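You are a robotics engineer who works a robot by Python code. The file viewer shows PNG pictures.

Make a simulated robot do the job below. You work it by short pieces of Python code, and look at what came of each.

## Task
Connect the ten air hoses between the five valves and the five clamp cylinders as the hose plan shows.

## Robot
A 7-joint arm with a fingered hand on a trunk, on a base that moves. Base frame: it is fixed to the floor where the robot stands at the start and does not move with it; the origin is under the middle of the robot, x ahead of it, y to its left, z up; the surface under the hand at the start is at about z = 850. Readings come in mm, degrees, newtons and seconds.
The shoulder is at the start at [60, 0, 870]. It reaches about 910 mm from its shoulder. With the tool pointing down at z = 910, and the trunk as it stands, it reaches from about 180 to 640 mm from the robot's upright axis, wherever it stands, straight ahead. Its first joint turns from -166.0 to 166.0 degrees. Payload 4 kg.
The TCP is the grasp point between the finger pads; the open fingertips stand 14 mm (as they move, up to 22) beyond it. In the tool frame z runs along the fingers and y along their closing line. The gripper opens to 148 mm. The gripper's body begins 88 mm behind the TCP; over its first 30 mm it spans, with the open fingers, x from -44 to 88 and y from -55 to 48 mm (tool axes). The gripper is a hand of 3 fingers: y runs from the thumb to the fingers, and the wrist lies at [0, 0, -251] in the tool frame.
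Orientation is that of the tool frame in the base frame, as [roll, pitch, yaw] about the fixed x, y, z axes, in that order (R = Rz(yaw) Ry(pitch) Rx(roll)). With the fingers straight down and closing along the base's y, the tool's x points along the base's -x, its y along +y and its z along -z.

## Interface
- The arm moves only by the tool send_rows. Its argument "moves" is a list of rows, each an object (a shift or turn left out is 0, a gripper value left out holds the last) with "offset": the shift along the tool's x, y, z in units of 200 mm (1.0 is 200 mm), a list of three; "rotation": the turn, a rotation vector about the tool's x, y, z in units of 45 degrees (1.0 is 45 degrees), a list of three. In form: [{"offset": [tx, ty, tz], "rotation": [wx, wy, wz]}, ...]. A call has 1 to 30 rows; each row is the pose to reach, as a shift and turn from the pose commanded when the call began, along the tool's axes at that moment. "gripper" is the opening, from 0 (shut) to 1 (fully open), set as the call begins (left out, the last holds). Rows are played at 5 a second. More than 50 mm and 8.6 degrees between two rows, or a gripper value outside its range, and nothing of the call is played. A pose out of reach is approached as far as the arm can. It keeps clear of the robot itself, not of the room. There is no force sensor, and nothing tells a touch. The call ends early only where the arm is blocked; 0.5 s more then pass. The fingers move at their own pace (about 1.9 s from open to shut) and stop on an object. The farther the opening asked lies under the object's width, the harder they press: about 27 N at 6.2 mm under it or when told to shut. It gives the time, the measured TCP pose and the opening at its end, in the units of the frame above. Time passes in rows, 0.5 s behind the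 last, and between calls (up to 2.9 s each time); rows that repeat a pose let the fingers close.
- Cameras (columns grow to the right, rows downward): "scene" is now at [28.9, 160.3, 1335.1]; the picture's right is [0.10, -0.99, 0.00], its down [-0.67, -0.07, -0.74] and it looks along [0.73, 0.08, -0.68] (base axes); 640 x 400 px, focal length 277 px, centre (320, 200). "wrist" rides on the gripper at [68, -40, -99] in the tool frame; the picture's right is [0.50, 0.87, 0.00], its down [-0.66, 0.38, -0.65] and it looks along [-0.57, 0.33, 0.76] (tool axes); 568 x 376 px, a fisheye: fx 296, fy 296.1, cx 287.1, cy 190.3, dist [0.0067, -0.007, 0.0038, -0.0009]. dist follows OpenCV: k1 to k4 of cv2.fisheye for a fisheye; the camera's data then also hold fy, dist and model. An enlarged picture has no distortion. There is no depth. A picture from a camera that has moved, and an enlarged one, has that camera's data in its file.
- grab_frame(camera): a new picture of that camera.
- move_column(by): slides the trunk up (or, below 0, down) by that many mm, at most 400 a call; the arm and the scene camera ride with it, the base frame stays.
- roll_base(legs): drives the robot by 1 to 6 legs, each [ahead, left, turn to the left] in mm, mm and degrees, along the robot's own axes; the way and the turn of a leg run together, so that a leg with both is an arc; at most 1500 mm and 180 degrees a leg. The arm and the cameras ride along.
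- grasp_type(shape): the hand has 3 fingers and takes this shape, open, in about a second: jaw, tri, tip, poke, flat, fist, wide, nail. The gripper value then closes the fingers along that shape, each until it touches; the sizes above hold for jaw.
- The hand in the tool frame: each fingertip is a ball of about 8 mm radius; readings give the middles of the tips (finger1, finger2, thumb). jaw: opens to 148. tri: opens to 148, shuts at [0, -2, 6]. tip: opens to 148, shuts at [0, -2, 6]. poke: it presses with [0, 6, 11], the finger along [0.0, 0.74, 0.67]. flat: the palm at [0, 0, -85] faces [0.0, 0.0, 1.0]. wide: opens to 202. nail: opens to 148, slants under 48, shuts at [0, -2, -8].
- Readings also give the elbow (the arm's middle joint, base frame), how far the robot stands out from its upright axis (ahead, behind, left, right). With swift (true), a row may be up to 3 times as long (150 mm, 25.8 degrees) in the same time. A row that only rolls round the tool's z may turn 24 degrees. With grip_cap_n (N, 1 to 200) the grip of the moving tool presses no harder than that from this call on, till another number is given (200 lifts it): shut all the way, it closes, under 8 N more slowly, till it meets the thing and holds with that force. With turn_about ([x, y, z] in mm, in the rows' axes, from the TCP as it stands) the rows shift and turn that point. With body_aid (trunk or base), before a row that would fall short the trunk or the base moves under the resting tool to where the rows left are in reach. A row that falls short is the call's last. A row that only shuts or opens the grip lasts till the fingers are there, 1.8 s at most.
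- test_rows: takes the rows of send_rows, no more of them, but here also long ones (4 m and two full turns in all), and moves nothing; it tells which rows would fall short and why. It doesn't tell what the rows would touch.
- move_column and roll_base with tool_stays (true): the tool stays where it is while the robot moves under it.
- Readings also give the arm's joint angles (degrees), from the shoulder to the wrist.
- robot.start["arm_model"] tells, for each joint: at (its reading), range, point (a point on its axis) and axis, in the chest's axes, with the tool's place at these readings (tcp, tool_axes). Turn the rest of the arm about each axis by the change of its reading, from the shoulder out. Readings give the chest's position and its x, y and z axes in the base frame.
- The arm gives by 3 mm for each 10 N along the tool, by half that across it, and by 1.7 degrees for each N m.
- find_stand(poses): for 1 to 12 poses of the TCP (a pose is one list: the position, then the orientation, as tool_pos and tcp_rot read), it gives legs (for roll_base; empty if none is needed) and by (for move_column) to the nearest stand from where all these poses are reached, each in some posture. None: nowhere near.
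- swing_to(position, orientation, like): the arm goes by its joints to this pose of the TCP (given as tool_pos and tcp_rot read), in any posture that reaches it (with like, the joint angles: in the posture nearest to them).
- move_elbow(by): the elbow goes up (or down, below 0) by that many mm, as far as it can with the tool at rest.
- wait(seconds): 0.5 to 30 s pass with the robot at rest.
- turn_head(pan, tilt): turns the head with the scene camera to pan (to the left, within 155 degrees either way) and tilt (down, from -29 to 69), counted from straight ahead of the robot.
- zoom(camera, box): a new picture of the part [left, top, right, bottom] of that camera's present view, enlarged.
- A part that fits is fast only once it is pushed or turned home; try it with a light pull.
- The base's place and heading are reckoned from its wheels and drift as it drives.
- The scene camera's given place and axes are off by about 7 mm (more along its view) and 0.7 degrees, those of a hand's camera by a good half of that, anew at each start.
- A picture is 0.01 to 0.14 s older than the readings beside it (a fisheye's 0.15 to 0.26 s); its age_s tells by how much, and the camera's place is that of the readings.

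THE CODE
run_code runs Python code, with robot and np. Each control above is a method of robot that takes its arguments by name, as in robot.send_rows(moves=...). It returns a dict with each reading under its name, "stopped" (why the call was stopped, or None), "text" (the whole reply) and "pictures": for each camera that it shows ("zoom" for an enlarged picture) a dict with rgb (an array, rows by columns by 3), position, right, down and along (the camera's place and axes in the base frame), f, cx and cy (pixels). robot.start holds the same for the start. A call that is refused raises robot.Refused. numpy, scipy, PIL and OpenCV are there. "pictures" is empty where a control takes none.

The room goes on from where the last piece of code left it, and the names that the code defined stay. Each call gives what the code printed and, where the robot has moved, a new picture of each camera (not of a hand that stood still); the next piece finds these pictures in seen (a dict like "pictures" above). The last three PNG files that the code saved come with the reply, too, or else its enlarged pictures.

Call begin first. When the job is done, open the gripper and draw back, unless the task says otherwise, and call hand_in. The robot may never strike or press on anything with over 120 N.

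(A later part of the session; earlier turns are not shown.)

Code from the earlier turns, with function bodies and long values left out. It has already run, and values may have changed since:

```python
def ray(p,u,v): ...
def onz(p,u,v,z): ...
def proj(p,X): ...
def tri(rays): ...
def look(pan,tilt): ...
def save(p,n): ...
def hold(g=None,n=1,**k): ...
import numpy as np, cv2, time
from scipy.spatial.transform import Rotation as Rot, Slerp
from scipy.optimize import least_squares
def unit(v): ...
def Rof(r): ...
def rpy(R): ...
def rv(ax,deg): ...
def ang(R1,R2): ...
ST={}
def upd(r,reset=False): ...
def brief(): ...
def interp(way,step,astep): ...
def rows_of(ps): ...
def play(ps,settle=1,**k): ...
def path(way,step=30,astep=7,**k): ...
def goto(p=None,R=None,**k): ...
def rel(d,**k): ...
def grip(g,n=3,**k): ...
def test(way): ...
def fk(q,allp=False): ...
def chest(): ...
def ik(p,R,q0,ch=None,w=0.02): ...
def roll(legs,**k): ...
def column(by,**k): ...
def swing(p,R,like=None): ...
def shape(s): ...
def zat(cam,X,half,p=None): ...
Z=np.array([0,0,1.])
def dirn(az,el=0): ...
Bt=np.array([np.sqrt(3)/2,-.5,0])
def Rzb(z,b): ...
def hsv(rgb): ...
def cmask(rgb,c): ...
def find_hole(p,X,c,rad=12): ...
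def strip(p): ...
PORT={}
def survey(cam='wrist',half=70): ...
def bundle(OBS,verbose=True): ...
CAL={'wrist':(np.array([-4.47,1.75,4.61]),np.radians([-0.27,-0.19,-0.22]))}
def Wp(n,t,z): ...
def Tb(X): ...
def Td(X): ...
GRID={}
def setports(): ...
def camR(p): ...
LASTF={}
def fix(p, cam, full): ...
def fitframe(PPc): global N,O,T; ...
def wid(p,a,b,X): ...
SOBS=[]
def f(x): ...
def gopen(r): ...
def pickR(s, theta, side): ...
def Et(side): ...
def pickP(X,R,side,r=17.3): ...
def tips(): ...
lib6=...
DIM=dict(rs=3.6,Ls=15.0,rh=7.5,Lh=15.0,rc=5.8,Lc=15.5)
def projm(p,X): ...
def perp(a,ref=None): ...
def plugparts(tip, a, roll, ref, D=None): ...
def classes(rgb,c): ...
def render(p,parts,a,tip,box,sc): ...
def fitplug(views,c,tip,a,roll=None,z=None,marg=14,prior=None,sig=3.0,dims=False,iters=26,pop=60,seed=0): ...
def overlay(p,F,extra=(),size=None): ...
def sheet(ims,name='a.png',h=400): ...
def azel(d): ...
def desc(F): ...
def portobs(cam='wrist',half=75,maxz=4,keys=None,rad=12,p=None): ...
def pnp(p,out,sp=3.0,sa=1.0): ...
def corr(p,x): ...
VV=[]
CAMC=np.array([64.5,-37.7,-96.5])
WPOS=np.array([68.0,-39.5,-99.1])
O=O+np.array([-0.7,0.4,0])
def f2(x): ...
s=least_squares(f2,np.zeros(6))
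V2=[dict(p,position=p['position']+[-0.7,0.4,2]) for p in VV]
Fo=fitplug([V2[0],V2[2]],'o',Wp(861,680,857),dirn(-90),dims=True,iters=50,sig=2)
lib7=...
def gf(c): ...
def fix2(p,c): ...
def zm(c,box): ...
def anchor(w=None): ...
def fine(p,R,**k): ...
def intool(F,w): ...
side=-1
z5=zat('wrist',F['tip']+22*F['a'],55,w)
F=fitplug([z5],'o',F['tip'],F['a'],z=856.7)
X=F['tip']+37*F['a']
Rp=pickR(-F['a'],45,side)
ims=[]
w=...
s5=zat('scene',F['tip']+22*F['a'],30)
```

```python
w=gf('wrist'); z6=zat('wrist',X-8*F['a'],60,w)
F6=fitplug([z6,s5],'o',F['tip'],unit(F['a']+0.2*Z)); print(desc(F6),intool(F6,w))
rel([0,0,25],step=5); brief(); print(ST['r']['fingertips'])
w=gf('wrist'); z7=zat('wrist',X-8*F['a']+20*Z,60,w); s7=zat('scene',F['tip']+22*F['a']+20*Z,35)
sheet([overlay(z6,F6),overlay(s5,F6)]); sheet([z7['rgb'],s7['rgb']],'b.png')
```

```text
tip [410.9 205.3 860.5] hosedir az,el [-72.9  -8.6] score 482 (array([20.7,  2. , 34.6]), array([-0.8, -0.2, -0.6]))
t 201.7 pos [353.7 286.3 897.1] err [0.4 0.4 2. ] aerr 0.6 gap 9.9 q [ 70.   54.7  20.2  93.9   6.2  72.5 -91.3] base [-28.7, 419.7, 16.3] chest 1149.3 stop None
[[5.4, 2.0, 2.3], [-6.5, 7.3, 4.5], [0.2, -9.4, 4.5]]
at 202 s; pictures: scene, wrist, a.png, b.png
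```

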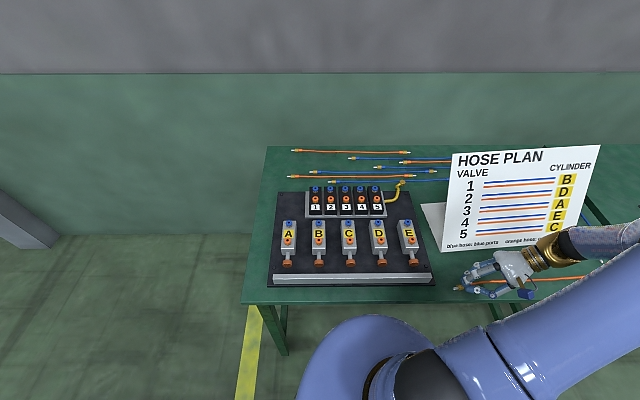

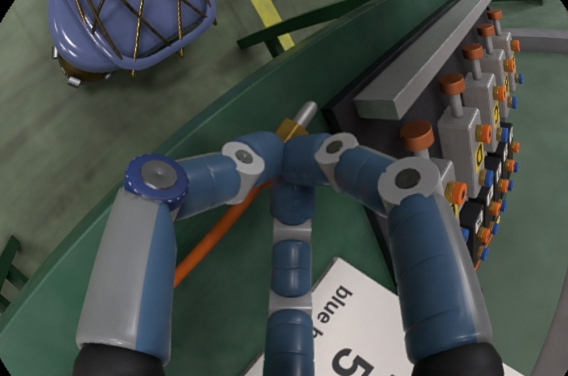

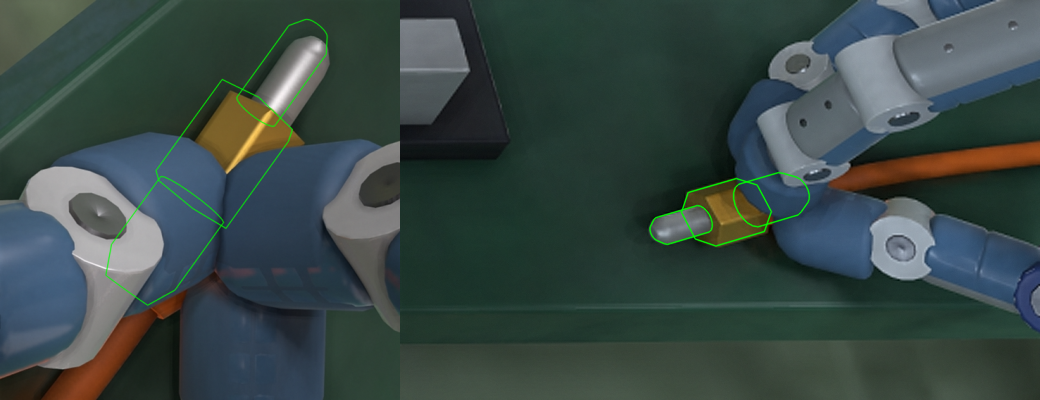

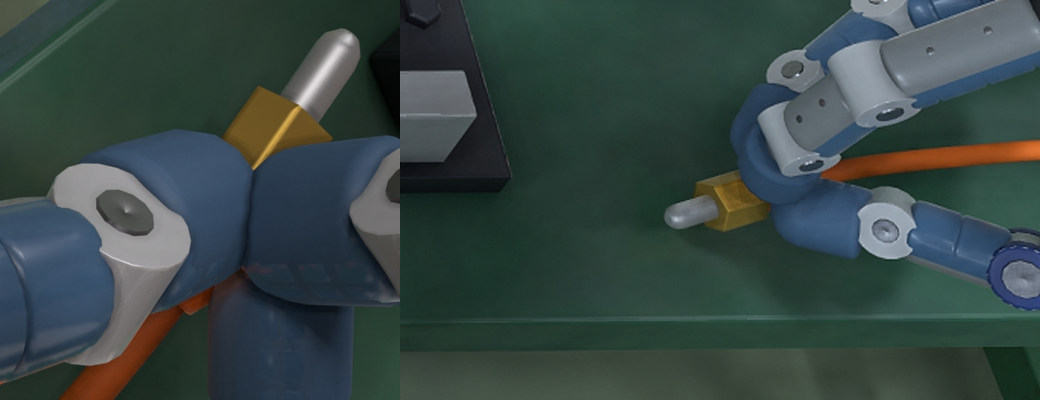

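```python
src=lib6[lib6.index('def fitplug'):lib6.index('def overlay')]
lib8=r'''
def fitplug(views,c,tip,a,roll=None,z=None,marg=12,prior=None,sig=2.5,iters=24,pop=50,seed=0,free=0.8,asig=1.0):
    # later views may shift in their picture plane (camera pose noise), sigma = free mm
    rng=np.random.default_rng(seed)
    tip=np.array(tip,float);a=unit(a);ref=perp(a)[0]; ref=np.cross(ref,a); u,v=perp(a,ref); data=[]
    for p in views:
        s=p['f']/np.linalg.norm(tip+23*a-p['position']); q=projm(p,[tip,tip+54*a]); Hh,Ww=p['rgb'].shape[:2]
        lo=np.clip(q.min(0)-(marg+8)*s,0,[Ww-8,Hh-8]).astype(int); hi=np.clip(q.max(0)+(marg+8)*s,lo+8,[Ww,Hh]).astype(int)
        sc=6.0/s; sub=p['rgb'][lo[1]:hi[1],lo[0]:hi[0]]
        sub=cv2.resize(sub,None,fx=sc,fy=sc,interpolation=cv2.INTER_AREA if sc<1 else cv2.INTER_CUBIC)
        L=classes(sub,c)
        if p.get('mask') is not None:
            L=L*(1-cv2.resize(p['mask'][lo[1]:hi[1],lo[0]:hi[0]].astype(np.float32),(L.shape[2],L.shape[1])))
        L[3]*=0.4; L[0]*=1.5
        data.append((p,lo,sc,L,np.concatenate([np.zeros_like(L[:1]),L]).reshape(5,-1),np.arange(L.shape[1]*L.shape[2])))
    nv=len(views)
    def dec(x):
        aa=unit(a+(x[3]*u+x[4]*v)/18*asig); m=tip+18*a+x[:3]
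        if z is not None: aa=unit([aa[0],aa[1],0]); m[2]=z
        sh=[np.zeros(3)]+[(x[6+2*i]*views[i+1]['right']+x[7+2*i]*views[i+1]['down'])*0.5 for i in range(nv-1)]
        return m-18*aa,aa,x[5]/4+(roll or 0),sh
    def score(x):
        t,aa,ro,sh=dec(x); parts=plugparts(t,aa,ro,ref); S=0
        for (p,lo,sc,L,Lf,ix),d in zip(data,sh):
            lab=render(p,[P+d for P in parts],aa,t,(lo[0],lo[1],L.shape[2],L.shape[1]),sc).ravel()
            nz=np.flatnonzero(lab); S+=Lf[lab[nz],nz].sum()/36-4*(d@d)/free**2
        if prior is not None: S-=prior(t,aa)
        return S
    n=6+2*(nv-1); m=np.zeros(n); C=np.eye(n)*sig**2; best=(score(m),m)
    for it in range(iters):
        X=rng.multivariate_normal(m,C,pop); sc_=np.array([score(x) for x in X]); i=np.argsort(-sc_)[:pop//5]
        if sc_[i[0]]>best[0]: best=(sc_[i[0]],X[i[0]])
        w=np.log(len(i)+.5)-np.log(np.arange(len(i))+1); w/=w.sum(); d=X[i]-m
        C=0.65*C+0.35*(d.T*w)@d+2e-4*np.eye(n); m=m+w@d
    if score(m)<best[0]-1: m=best[1]
    t,aa,ro,sh=dec(m)
    return dict(tip=t,a=aa,roll=ro,ref=ref,score=score(m),sh=sh)
def ovs(views,F,extra=()):
    return [overlay(p,dict(F,tip=F['tip']+(F['sh'][i] if 'sh' in F and i<len(F['sh']) else 0)),extra) for i,p in enumerate(views)]
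def inhand(c,H,useS=True,half=50,**k):
    w=gf('wrist'); t=w['toolp']+w['toolR']@H[0]; a=w['toolR']@H[1]
    V=[zat('wrist',t+20*a,half,w)]
    if useS: V.append(zat('scene',t+20*a,28))
    F=fitplug(V,c,t,a,**k); H=intool(F,w)
    print(desc(F),'| in tool',H[0],np.round(H[1],3).tolist(),'phi %.1f'%np.degrees(np.arccos(-H[1][2])),'sh',[np.round(np.linalg.norm(s),1) for s in F['sh'][1:]])
    return F,H,V
def tipdist(H):
    f=np.array(ST['r']['fingertips'],float)-H[0]; s=f@H[1]; return 's',s,'d',np.linalg.norm(f-s[:,None]*H[1],axis=1)
'''
open('lib8.py','w').write(lib8); exec(lib8)
H=intool(F6,z6)
t0=time.time(); Fh,H,V=inhand('o',H,iters=40); print(time.time()-t0,tipdist(H)); sheet(ovs(V,Fh),'a.png')
rel([0,0,120],step=15); brief()
Fh,H,V=inhand('o',H,iters=40); print(tipdist(H)); sheet(ovs(V,Fh),'b.png')
robot.turn_head(pan=-35,tilt=55)
```

```text
tip [411.6 206.1 887.9] hosedir az,el [-72.9  -7.9] score 660 | in tool [20.8  3.3 33.2] [-0.784, -0.211, -0.584] phi 54.2 sh [np.float64(0.9)]
9.16872525215149 ('s', array([30.4, 37.3, 35.6]), 'd', array([16.4, 13.8, 11.9]))
t 203.9 pos [ 350.7  287.1 1017.9] err [-2.6  1.2  2.8] aerr 0.4 gap 0.0 q [ 72.   40.   22.8  95.7   9.7  84.6 -88.6] base [-28.7, 419.7, 16.3] chest 1149.3 stop None
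tip [ 413.6  182.1 1031.6] hosedir az,el [-32.5  25. ] score 378 | in tool [18.4  3.9 -1.6] [-0.44, 0.577, -0.689] phi 46.5 sh [np.float64(0.3)]
('s', array([-0.3,  4.8, -2.1]), 'd', array([14.6, 24.3, 21.5]))
at 205 s; pictures: scene, wrist, a.png, b.png
```

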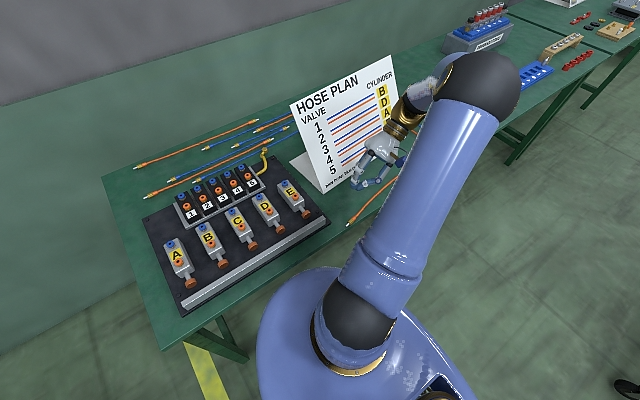

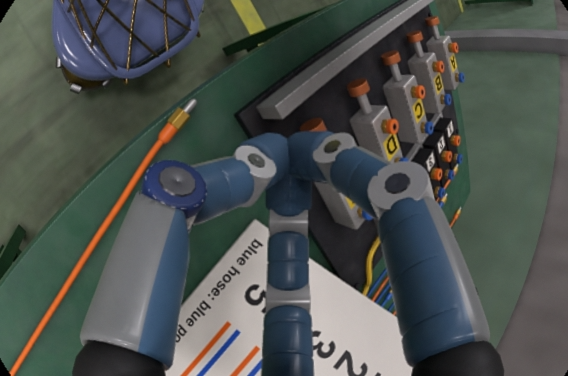

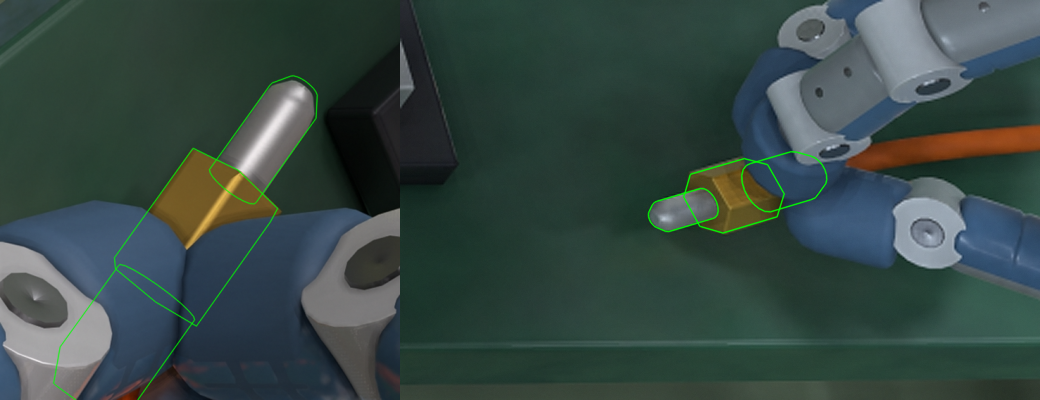

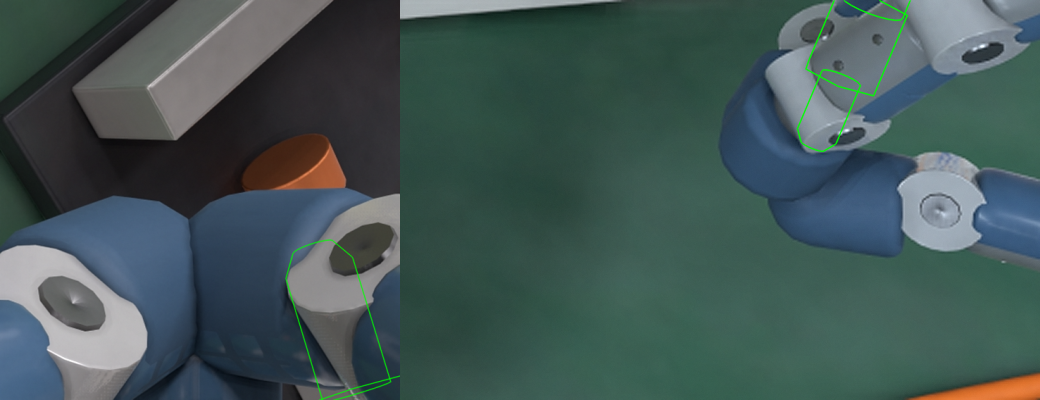

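```python
w=gf('wrist'); tp=onz(w,196,99,856.7); cl=onz(w,160,143,856.7); print(Tb(tp),Tb(cl))
z8=zat('wrist',(tp+cl)/2,47,w); F=fitplug([z8],'o',tp,unit(cl-tp),z=856.7); print(desc(F)); sheet([overlay(z8,F)])
Rp=pickR(dirn(92),50,side)
grip(gopen(17.5))
X=Wp(480,150,858)
w=fine(pickP(X+15*Z,Rp,side,17.5),Rp)
for dz in (6,4,2,0,-2,-4,-6):
    goto(pickP(X+dz*Z,Rp,side,17.5),Rp,step=4,settle=2); w=gf('wrist')
    print(dz,'err',Td(w['toolp']-ST['cp']),ST['r']['fingertips'],(w['toolp']+np.array(ST['r']['fingertips'])@w['toolR'].T)[:,2])
goto(pickP(X+30*Z,Rp,side,17.5),Rp,step=8); print(ST['r']['fingertips'])
```

```text
[399.8 211.7 856.7] [410.5 162.1 856.7]
tip [400.3 210.2 856.7] hosedir az,el [-78.2   0. ] score 754
6 err [-1.1 -1.7  1.3] [[14.5, 8.7, 6.2], [-15.0, 8.8, 5.4], [0.4, -19.2, 5.4]] [884.8 865.9 865.2]
4 err [-2.1 -1.8  1.2] [[14.5, 8.7, 6.2], [-15.0, 8.8, 5.4], [0.4, -19.2, 5.4]] [882.8 863.8 863.2]
2 err [-0.7 -2.2  1.4] [[14.5, 8.7, 6.2], [-15.0, 8.8, 5.4], [0.4, -19.2, 5.4]] [881.  862.  861.4]
0 err [-0.6 -1.9  0.8] [[14.5, 8.7, 6.2], [-15.0, 8.8, 5.4], [-0.4, -16.3, 5.0]] [878.4 859.4 859.6]
-2 err [-1.1 -1.8  2.3] [[14.5, 8.7, 6.2], [-15.2, 9.1, 4.9], [-0.4, -16.3, 5.0]] [877.9 859.2 859.1]
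-4 err [-0.9 -1.9  5.2] [[14.5, 8.7, 6.2], [-15.2, 9.1, 4.9], [-0.4, -16.3, 5.0]] [878.8 860.1 860. ]
-6 err [-0.9 -2.   7.2] [[14.5, 8.7, 6.2], [-15.1, 8.9, 6.3], [-0.4, -16.3, 5.0]] [878.8 859.1 860.1]
[[14.5, 8.7, 6.2], [-15.7, 9.3, 5.7], [0.3, -17.9, 6.4]]
at 217 s; pictures: scene, wrist, a.png
```

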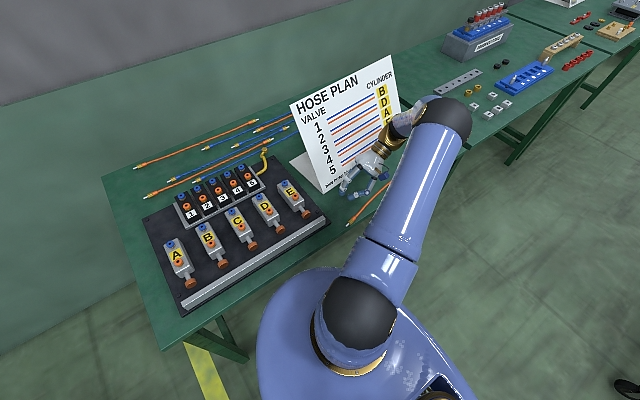

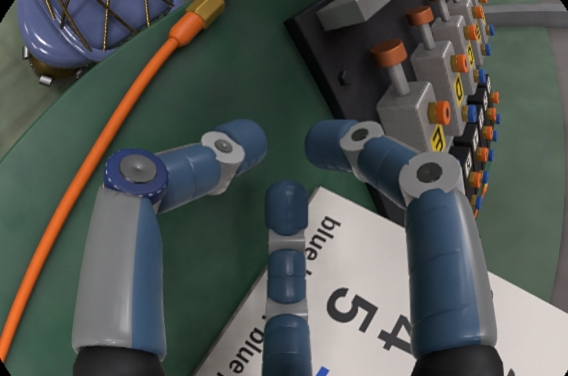

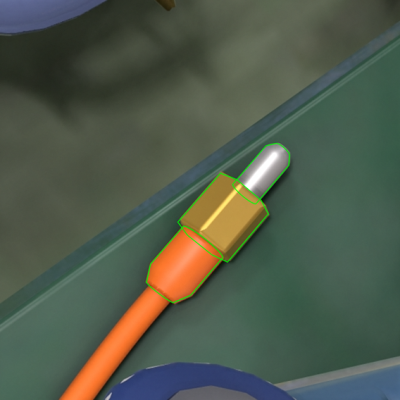

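```python
X=F['tip']+36*F['a']; Rp=pickR(-F['a'],50,side)
grip(gopen(21),grip_cap_n=6)
goto(pickP(X+35*Z,Rp,side,16.5),Rp)
w=fine(pickP(X+15*Z,Rp,side,16.5),Rp)
z5=zat('wrist',F['tip']+22*F['a'],55,w); F=fitplug([z5],'o',F['tip'],F['a'],z=856.7); print(desc(F))
X=F['tip']+36*F['a']; Rp=pickR(-F['a'],50,side)
goto(pickP(X+7*Z,Rp,side,16.5),Rp,step=4,settle=2); grip(gopen(18.5)); anchor()
goto(pickP(X+0.5*Z,Rp,side,16.5),Rp,step=3,settle=2)
ims=[]
def st(): 
    w=gf('wrist'); f=np.array(ST['r']['fingertips']); print('gap',ST['r']['finger_gap'],'r',np.hypot(f[:,0],f[:,1]),'z',f[:,2],'world',Tb(w['toolp']+f@w['toolR'].T).round(1).tolist(),'err',Td(w['toolp']-ST['cp'])); return w
st()
for r_ in (16.5,15,13.5):
    grip(gopen(r_),5); w=st(); ims.append(zat('wrist',X-10*F['a'],55,w)['rgb'])
sheet(ims); s5=zat('scene',F['tip']+22*F['a'],30); save(s5,'b.png')
```

```text
tip [400.2 210.5 856.7] hosedir az,el [-78.7   0. ] score 394
gap 21.5 r [18.8 17.7 18.7] z [6.2 5.2 6.5] world [[404.4, 191.0, 878.1], [423.5, 177.1, 859.0], [392.1, 170.0, 856.2]] err [ 0.4 -1.5  0.4]
gap 16.9 r [15.8 14.9 17.6] z [6.1 6.2 6.3] world [[403.5, 188.7, 875.7], [420.3, 177.0, 858.1], [392.6, 170.6, 857.0]] err [ 0.4 -1.5  0.2]
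gap 16.0 r [11.9 12.3 16.2] z [3.8 5.  5.3] world [[405.5, 184.9, 874.3], [417.7, 176.3, 859.6], [393.9, 170.4, 858.0]] err [ 0.2 -1.5  0.2]
gap 14.4 r [ 7.3 10.  14.5] z [1.8 3.8 4.7] world [[405.7, 180.2, 872.0], [415.9, 176.6, 862.4], [394.5, 170.9, 859.4]] err [-0.2 -1.7  0.2]
at 228 s; pictures: scene, wrist, a.png, b.png
```

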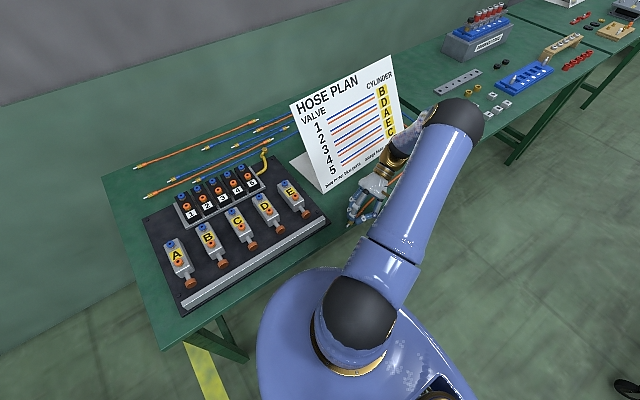

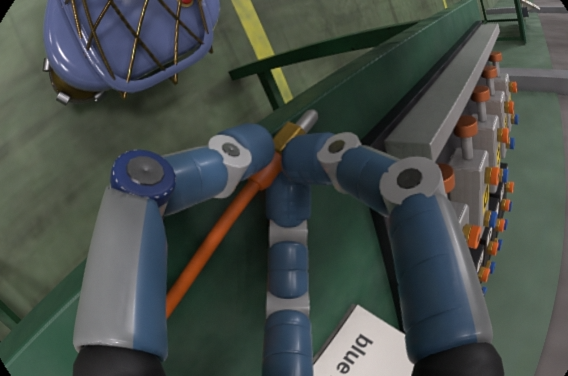

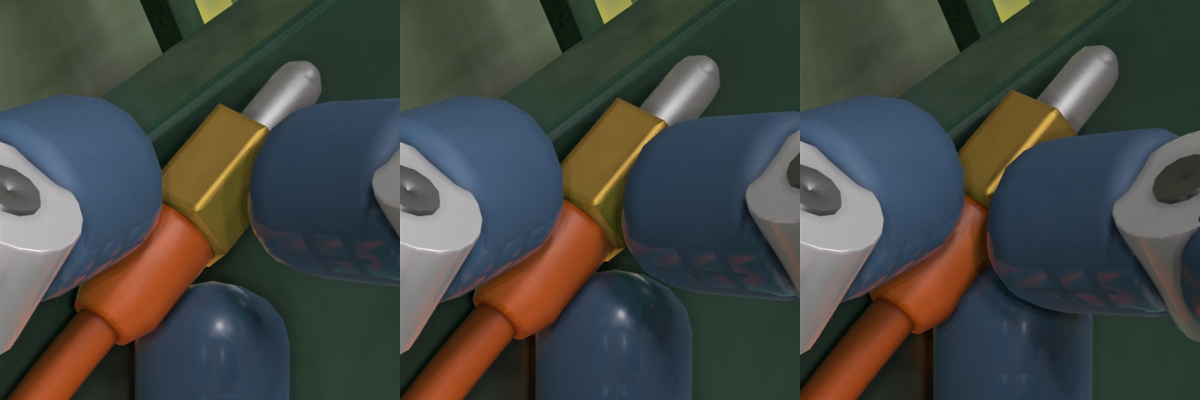

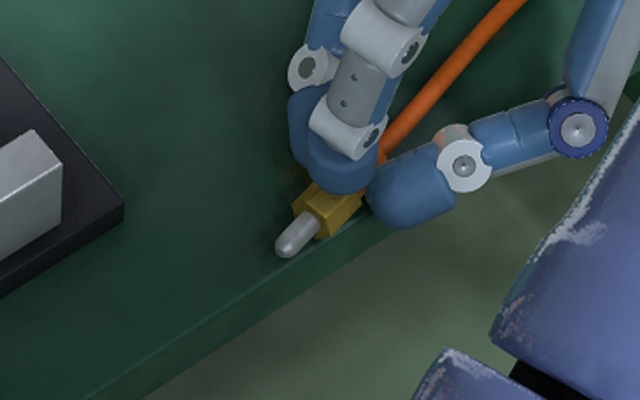

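```python
w=gf('wrist'); H=intool(F,w)
def tipdist(H,side=-1):
    f=np.array(ST['r']['fingertips'],float)-H[0]; s=f@H[1]; d=f-s[:,None]*H[1]
    e=Et(side); up=unit(e-H[1]*(e@H[1])); lat=np.cross(up,H[1])
    return 's %s up %s lat %s d %s'%(s,d@up,d@lat,np.linalg.norm(d,axis=1))
Fh,H,V=inhand('o',H,iters=35); print(tipdist(H)); sheet(ovs(V,Fh),'a.png')
rel(Wp(25,0,30)-O,step=6); brief()
Fh,H,V=inhand('o',H,iters=35); print(tipdist(H)); sheet(ovs(V,Fh),'b.png'); w=st()
```

```text
tip [396.9 209.9 859.1] hosedir az,el [-76.9  -3.3] score 570 | in tool [16.4  6.3 33.7] [-0.611, -0.319, -0.725] phi 43.6 sh [np.float64(0.1)]
s [30.2 36.5 37.4] up [14.7  5.7  2.1] lat [  1.4  10.8 -11.3] d [14.8 12.2 11.5]
t 230.0 pos [361.6 292.7 897.5] err [ 0.6 -1.7  0.1] aerr 0.4 gap 10.1 q [ 67.6  59.8  21.7  86.6   3.6  80.6 -92.4] base [-28.7, 419.7, 16.3] chest 1149.6 stop None
tip [422.7 190.6 937.5] hosedir az,el [-28.3  29.5] score 173 | in tool [ 39.9  15.3 -11.4] [-0.32, 0.586, -0.744] phi 41.9 sh [np.float64(0.1)]
s [ -9.4  -1.4 -17.3] up [-29.8 -47.9 -49.1] lat [16.2 25.2  8.1] d [33.9 54.2 49.8]
gap 10.1 r [12.3 13.  13.7] z [6.  5.9 6.3] world [[429.9, 185.9, 903.4], [444.2, 176.9, 889.7], [421.5, 171.6, 888.3]] err [ 0.8 -2.1  0.5]
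at 230 s; pictures: scene, wrist, a.png, b.png
```

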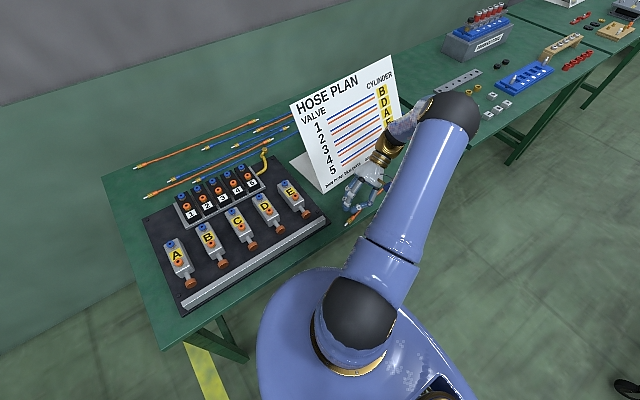

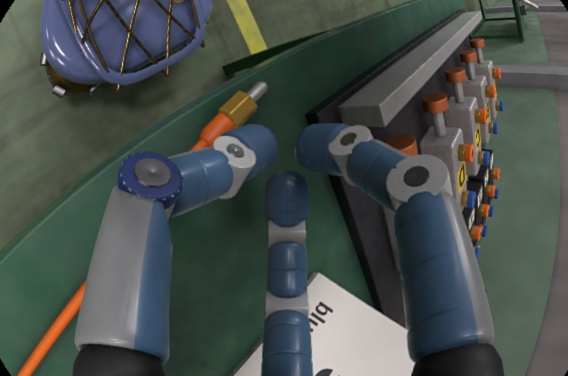

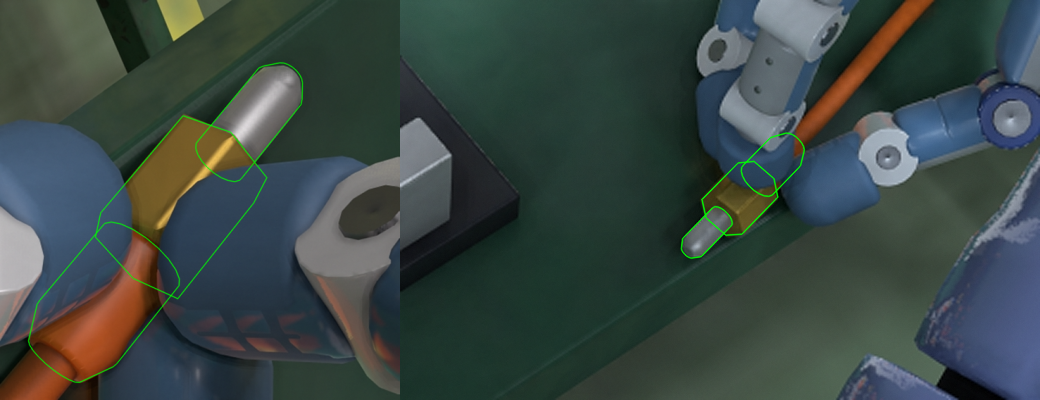

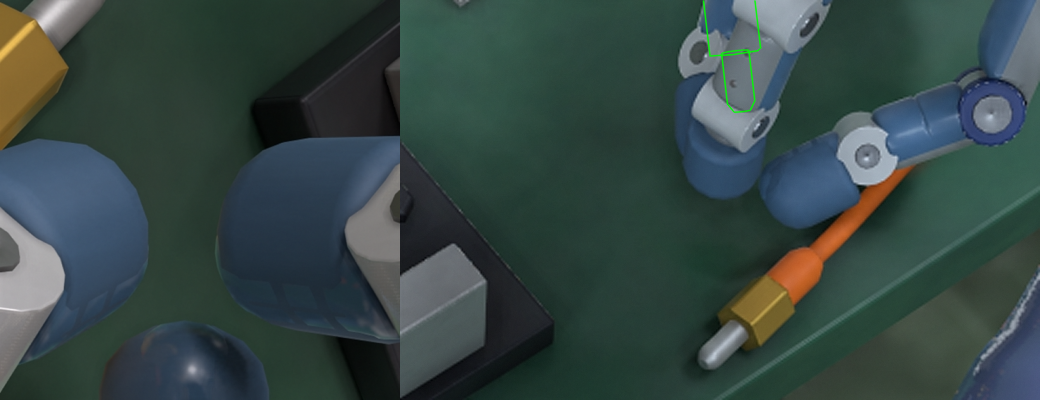

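```python
w=gf('wrist'); tp=onz(w,265,84,856.7); cl=onz(w,205,140,856.7)
z8=zat('wrist',(tp+cl)/2,55,w); F=fitplug([z8],'o',tp,unit(cl-tp),z=856.7); print(desc(F))
TH=55
X=F['tip']+25*F['a']; Rp=pickR(-F['a'],TH,side)
grip(gopen(23),grip_cap_n=8)
w=fine(pickP(X+17*Z,Rp,side,17.5),Rp)
z5=zat('wrist',F['tip']+22*F['a'],55,w); F=fitplug([z5],'o',F['tip'],F['a'],z=856.7); print(desc(F)); ims=[overlay(z5,F)]
X=F['tip']+25*F['a']; Rp=pickR(-F['a'],TH,side)
goto(pickP(X+8*Z,Rp,side,17.5),Rp,step=4,settle=2); grip(gopen(20.5)); anchor()
goto(pickP(X+1.5*Z,Rp,side,17.5),Rp,step=3,settle=2)
st()
for r_ in (18.5,17,16):
    grip(gopen(r_),5); w=st(); ims.append(zat('wrist',X,55,w)['rgb'])
sheet(ims,h=350)
H=intool(F,w); Fh,H,V=inhand('o',H,iters=30); print(tipdist(H)); sheet(ovs(V,Fh),'b.png')
```

```text
tip [405.2 212.4 856.7] hosedir az,el [-79.1   0. ] score 540
tip [404.4 211.  856.7] hosedir az,el [-79.6   0. ] score 455
gap 25.5 r [20.2 20.3 21.4] z [5.3 5.4 6.5] world [[407.0, 201.3, 882.7], [428.0, 187.6, 858.2], [392.3, 181.6, 856.6]] err [ 1.4 -0.7  0.5]
gap 20.2 r [14.6 15.5 16.9] z [4.5 5.1 4.8] world [[409.1, 197.7, 878.4], [423.4, 187.8, 859.9], [396.1, 182.1, 859.2]] err [ 1.2 -0.8  0.3]
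gap 18.1 r [14.5 15.5 15.9] z [5.  5.1 5.2] world [[407.7, 197.9, 878.3], [423.5, 187.8, 860.1], [397.0, 182.7, 859.4]] err [ 1.3 -0.8  0.5]
gap 16.3 r [14.5 13.7 14.3] z [5.  4.1 5.5] world [[407.7, 197.8, 878.4], [422.1, 187.4, 861.7], [397.9, 183.8, 860.3]] err [ 1.2 -0.9  0.6]
tip [404.1 211.8 856.9] hosedir az,el [-77.6   1.1] score 506 | in tool [ 5.2  1.4 29.2] [-0.504, -0.245, -0.828] phi 34.1 sh [np.float64(0.7)]
s [14.9 27.9 26.2] up [21.3  4.6  2.6] lat [  0.   12.2 -12.1] d [21.3 13.1 12.4]
at 241 s; pictures: scene, wrist, a.png, b.png
```

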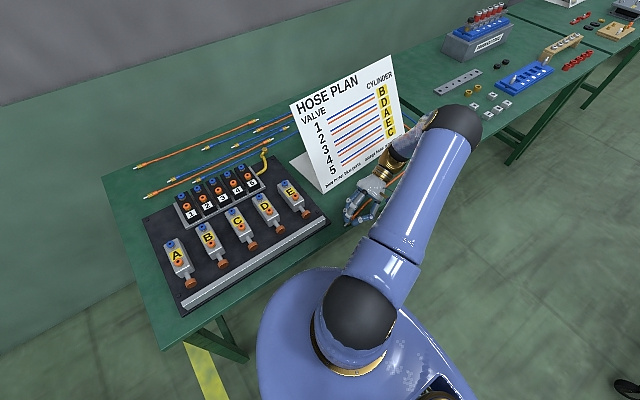

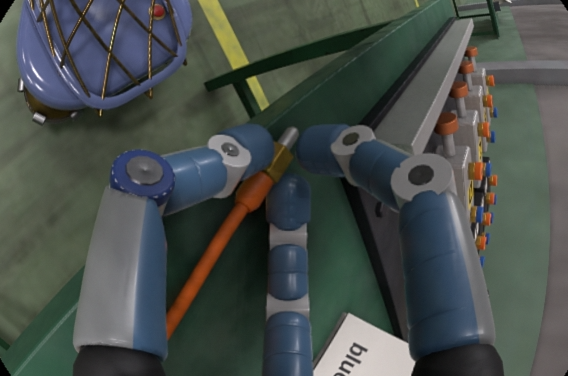

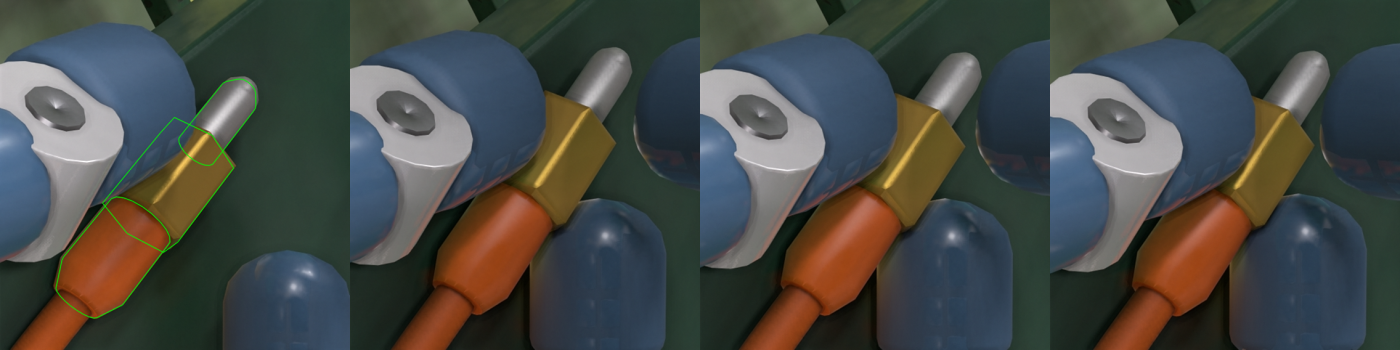

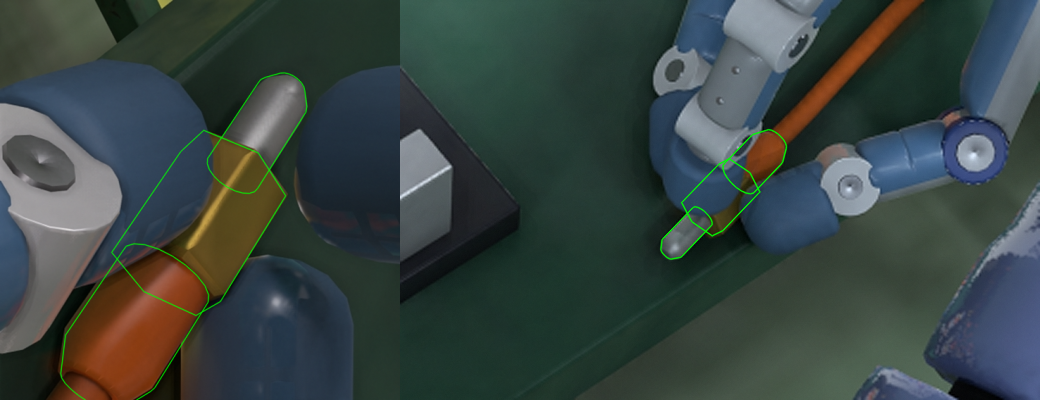

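```python
grip(gopen(14.8),5); w=st()
rel([0,0,8],step=3); w=st()
Fh,H,V=inhand('o',H,iters=25); print(tipdist(H)); sheet(ovs(V,Fh),'a.png')
rel(Wp(20,0,20)-O,step=6); w=st()
Fh,H,V=inhand('o',H,iters=25); print(tipdist(H)); sheet(ovs(V,Fh),'b.png')
```

```text
gap 14.7 r [11.8 12.3 13.2] z [4.  6.1 4.6] world [[408.7, 195.6, 876.9], [421.0, 190.0, 862.4], [399.1, 183.5, 861.3]] err [ 1.3 -0.8  0.8]
gap 13.6 r [14.9 14.6 15.3] z [5.5 6.5 5.9] world [[405.4, 197.6, 885.4], [420.8, 188.1, 866.5], [395.4, 183.1, 866.9]] err [-0.3 -1.6 -0.4]
tip [402.5 211.2 858.6] hosedir az,el [-78.8  -1.7] score 393 | in tool [ 1.5 -0.7 32.3] [-0.527, -0.287, -0.8] phi 36.9 sh [np.float64(0.7)]
s [13.1 26.  26. ] up [27.2  8.8  9. ] lat [  0.1  13.4 -12.5] d [27.2 16.  15.4]
gap 14.2 r [14.8 14.6 15.3] z [6.2 6.5 5.9] world [[427.9, 200.5, 905.0], [441.4, 190.1, 886.6], [416.0, 185.2, 887.0]] err [ 0.4  0.5 -0.3]
tip [415.4 180.2 890.6] hosedir az,el [-89.5 -57.1] score 170 | in tool [  1.2 -16.5  -0. ] [-0.814, -0.579, 0.046] phi 92.6 sh [np.float64(0.3)]
s [-23.   -1.9   0.3] up [ -9.3 -21.7   1.2] lat [-12.5 -17.8  -6. ] d [15.6 28.   6.1]
at 245 s; pictures: scene, wrist, a.png, b.png
```

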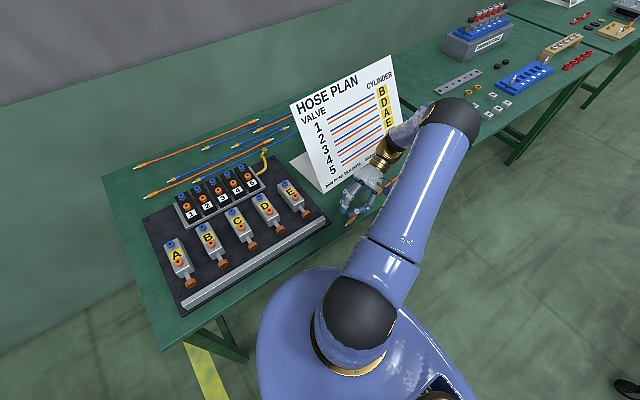

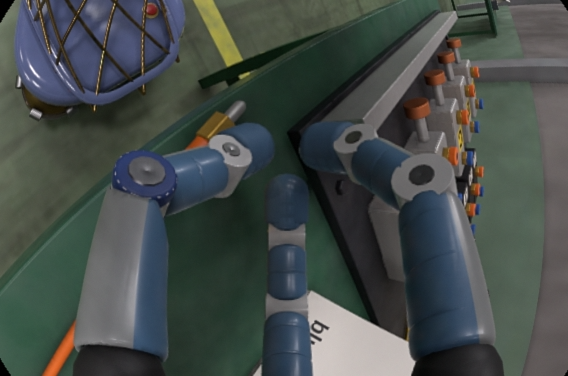

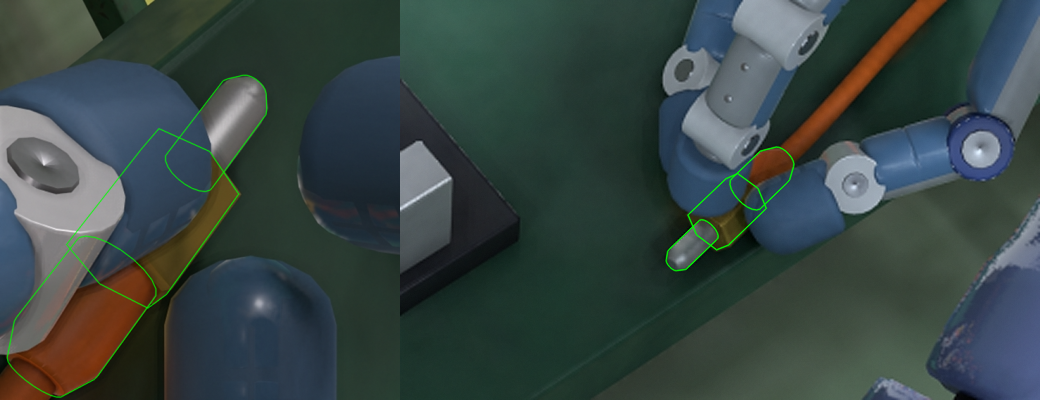

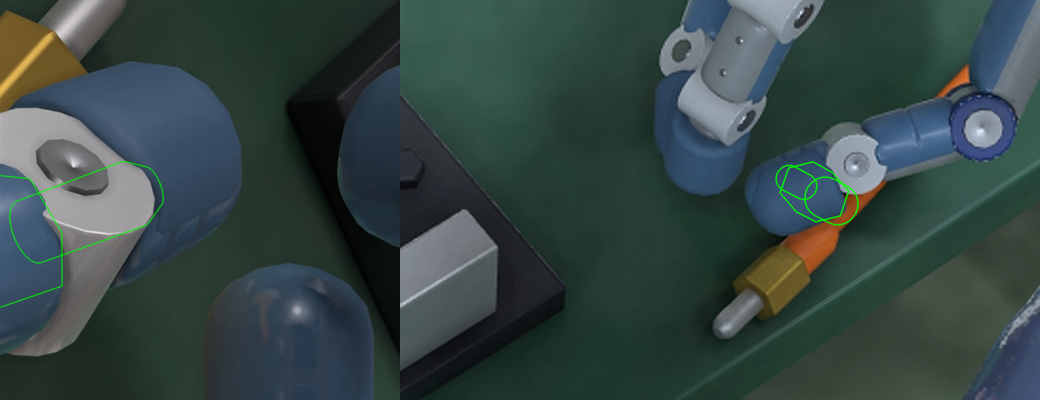

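```python
rel([0,0,30]); shape('nail'); grip(gopen(22))
a=dirn(-79); X=Wp(404,211,856.7)+24*a
def nailR(a,sgn):
    b=np.cross(Z,unit([a[0],a[1],0]))*sgn; return Rzb(-Z,b)
Rn=nailR(a,-1); print(azel(Rn@Bt))
goto(X+70*Z,Rn); w=fine(X+25*Z-4.5*Rn@Bt,Rn); brief()
z5=zat('wrist',X,55,w); F=fitplug([z5],'o',X-24*a,a,z=856.7); print(desc(F)); sheet([overlay(z5,F,[Wp(n,170,850) for n in (385,390,395)])])
```

```text
[-169.    0.]
t 253.7 pos [339.4 301.6 881.9] err [0.3 0.9 0.2] aerr 0.2 gap 28.9 q [ 55.1  30.1  16.8 131.7 -23.7  21.  -89.4] base [-28.7, 419.7, 16.3] chest 1149.6 stop None
tip [403.4 212.3 856.7] hosedir az,el [-80.3   0. ] score 542
at 254 s; pictures: scene, wrist, a.png
```

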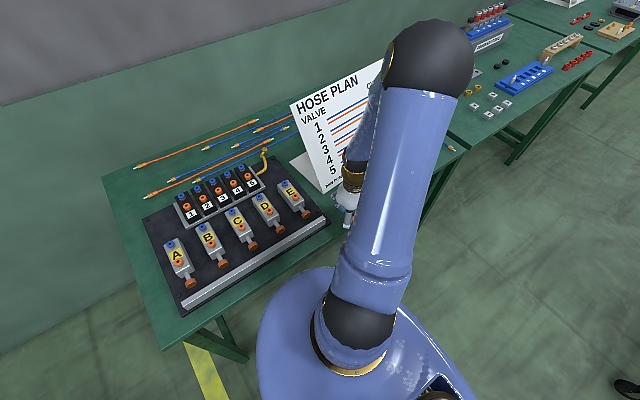

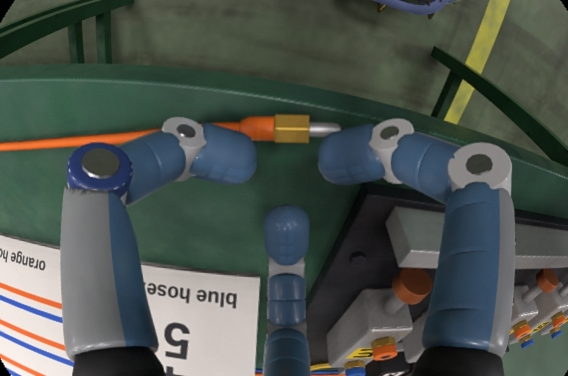

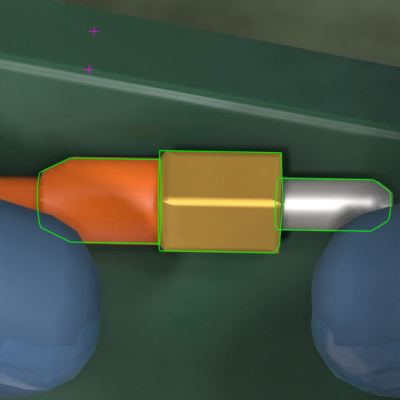

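```python
X=F['tip']+24*F['a']; Rn=nailR(F['a'],-1); P=X+5*Rn@Bt
def down_to(zs,P,R):
    for z in zs:
        goto(np.r_[P[:2],z],R,step=4,settle=2); w=gf('wrist'); e=w['toolp'][2]-z; print('z',z,'err %.1f'%e,end='; ')
        if e>1.8: break
    print(); return w
goto(P+15*Z,Rn,step=6,settle=2); anchor()
w=down_to([860,856,854,852,850,848],P,Rn); st()
ims=[zat('wrist',X,55,w)['rgb']]
```

```text
z 860 err 1.1; z 856 err 0.3; z 854 err -0.5; z 852 err -0.2; z 850 err 0.6; z 848 err 1.0; 
gap 29.7 r [23.3 23.1 22.1] z [-8.4 -7.6 -7.8] world [[388.2, 206.7, 857.2], [426.2, 192.5, 856.7], [395.3, 168.5, 856.8]] err [0.9 1.2 1. ]
at 260 s; pictures: scene, wrist, 566_zoom.png
```

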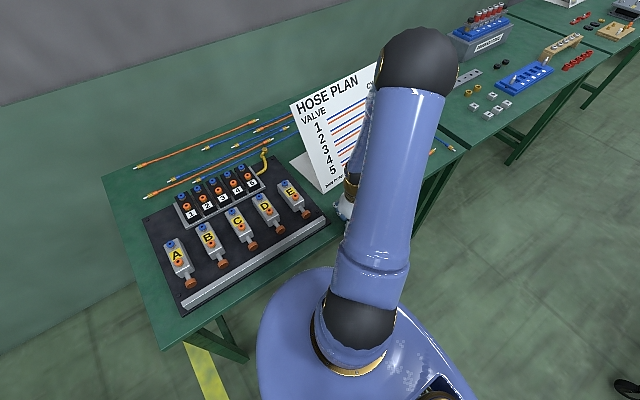

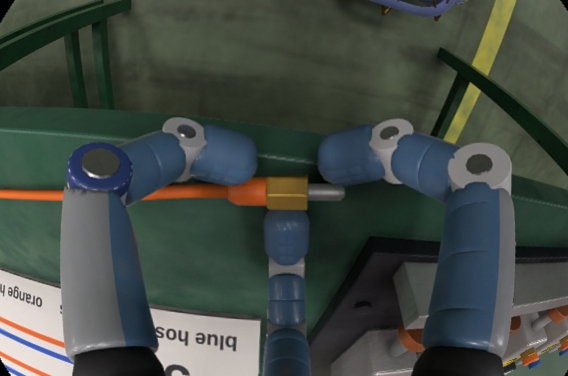

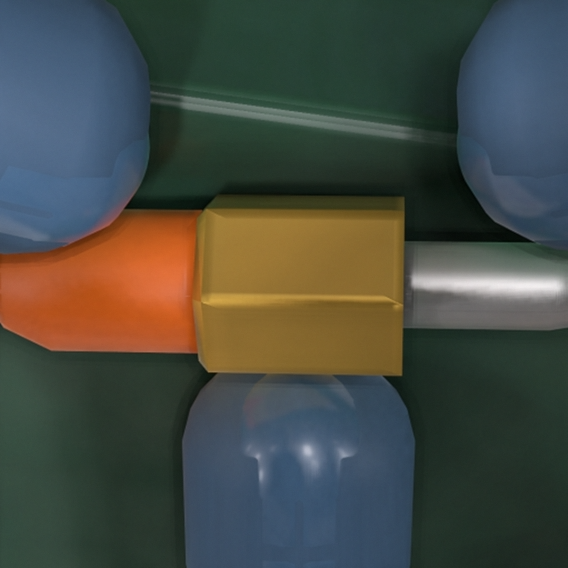

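```python
grip(0,6,grip_cap_n=5); w=st(); ims=[zat('wrist',X,55,w)['rgb']]
rel([0,0,16],step=8); w=st(); ims.append(zat('wrist',X+16*Z,55,w)['rgb'])
rel(Wp(30,0,40)-O,step=8); w=st(); ims.append(zat('wrist',ST['p']-8*Z,55,w)['rgb'])
sheet(ims)
```

```text
gap 18.4 r [14.4 16.8 15.7] z [-8.9 -8.7 -9.4] world [[393.3, 199.4, 856.6], [419.4, 190.0, 856.5], [397.5, 173.7, 857.2]] err [ 0.2  0.7 -0.2]
gap 18.3 r [14.4 16.8 15.7] z [-9.1 -8.7 -9.4] world [[392.9, 199.5, 872.1], [419.9, 190.9, 871.9], [398.1, 174.6, 872.5]] err [ 0.7  1.6 -0.9]
gap 16.9 r [13.  16.  14.6] z [-10.2  -8.7  -8.5] world [[425.6, 199.1, 914.2], [449.9, 191.8, 912.9], [428.9, 175.6, 912.6]] err [1.7 1.5 0.1]
at 264 s; pictures: scene, wrist, a.png
```

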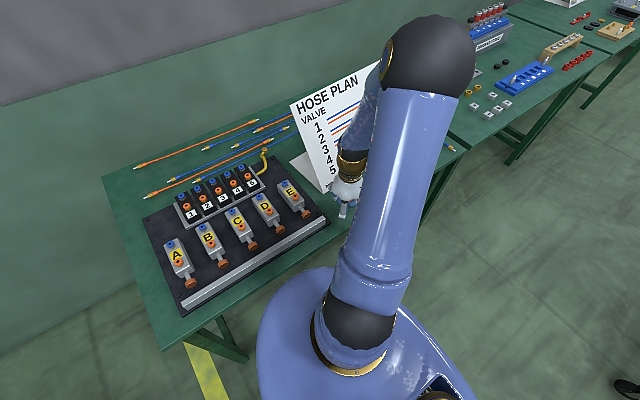

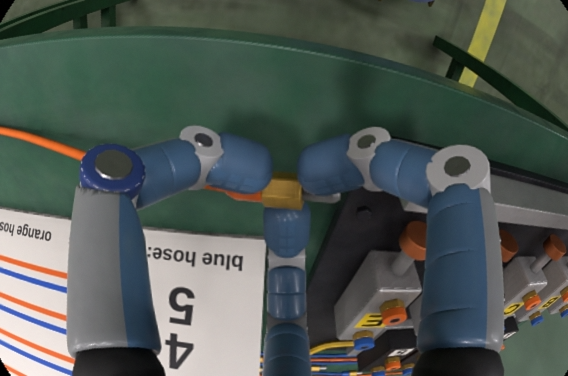

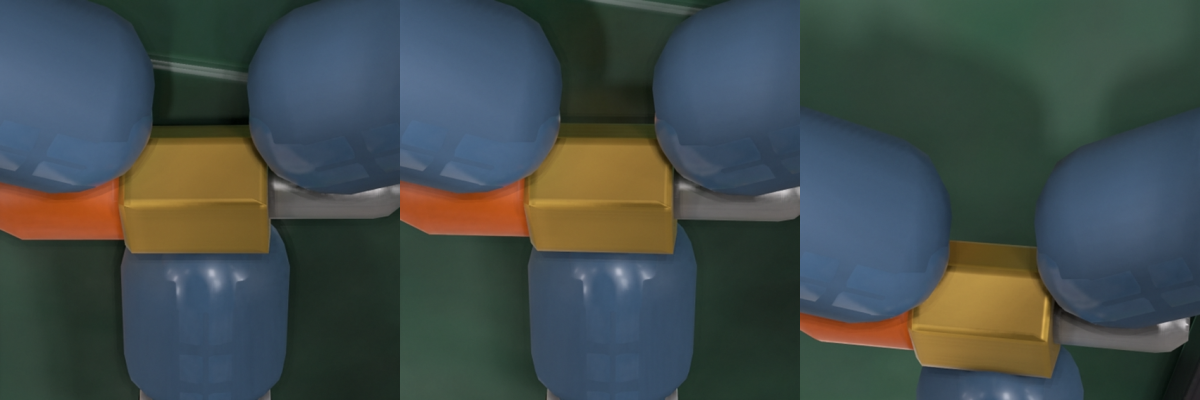

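```python
grip(0,4,grip_cap_n=12); w=st()
goto(Wp(450,300,990),step=12); w=st(); brief()
A=look(-35,50); save(zm('scene',[250,120,490,270]),'a.png')
```

```text
gap 14.7 r [12. 16. 14.] z [-10.4  -8.7  -9. ] world [[425.4, 197.6, 914.3], [450.0, 191.9, 912.7], [429.8, 176.1, 912.9]] err [ 1.7  1.6 -0.1]
gap 13.4 r [11.5 16.  14.5] z [-8.9 -8.7 -8.8] world [[445.2, 310.5, 999.6], [467.6, 303.6, 999.5], [446.4, 287.6, 999.5]] err [1.8 1.1 0.7]
t 267.8 pos [343.9 419.7 990.8] err [1.5 1.3 0.8] aerr 0.4 gap 13.4 q [ 47.9   9.6  30.4 134.4  -8.   37.2 -81.4] base [-28.7, 419.7, 16.3] chest 1149.6 stop None
at 269 s; pictures: scene, wrist, a.png
```

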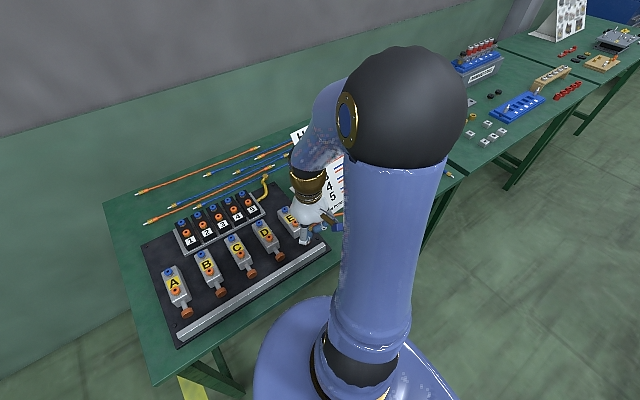

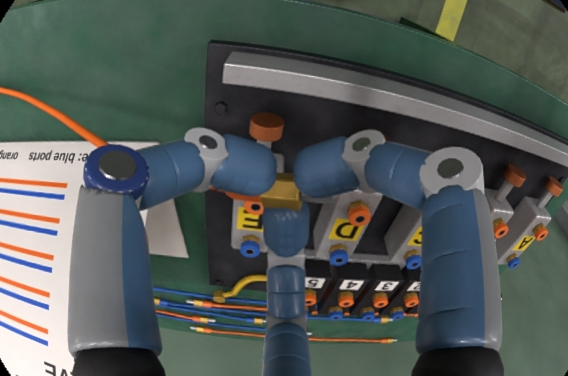

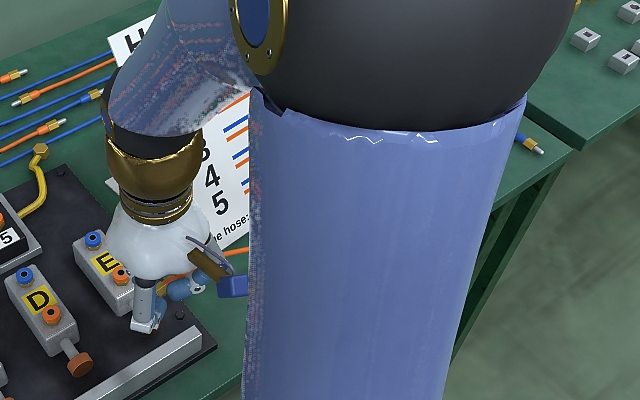

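```python
print(Tb(ST['r']['elbow']))
upd(robot.move_elbow(by=-110),True); brief(); print(Tb(ST['r']['elbow']))
A=look(-35,50); zs=zm('scene',[270,140,470,265]); w=gf('wrist'); zw=zm('wrist',[0,20,220,240])
sheet([zs['rgb'],zw['rgb']])
```

```text
[ 229.7  353.3 1477.3]
t 270.8 pos [344.3 420.  991.2] err [0. 0. 0.] aerr 0.0 gap 13.3 q [ 90.2  48.3  90.3 134.2 -57.6  62.4 -33.7] base [-28.7, 419.7, 16.3] chest 1149.9 stop None
[ 192.1  154.5 1376.3]
at 272 s; pictures: scene, wrist, a.png
```

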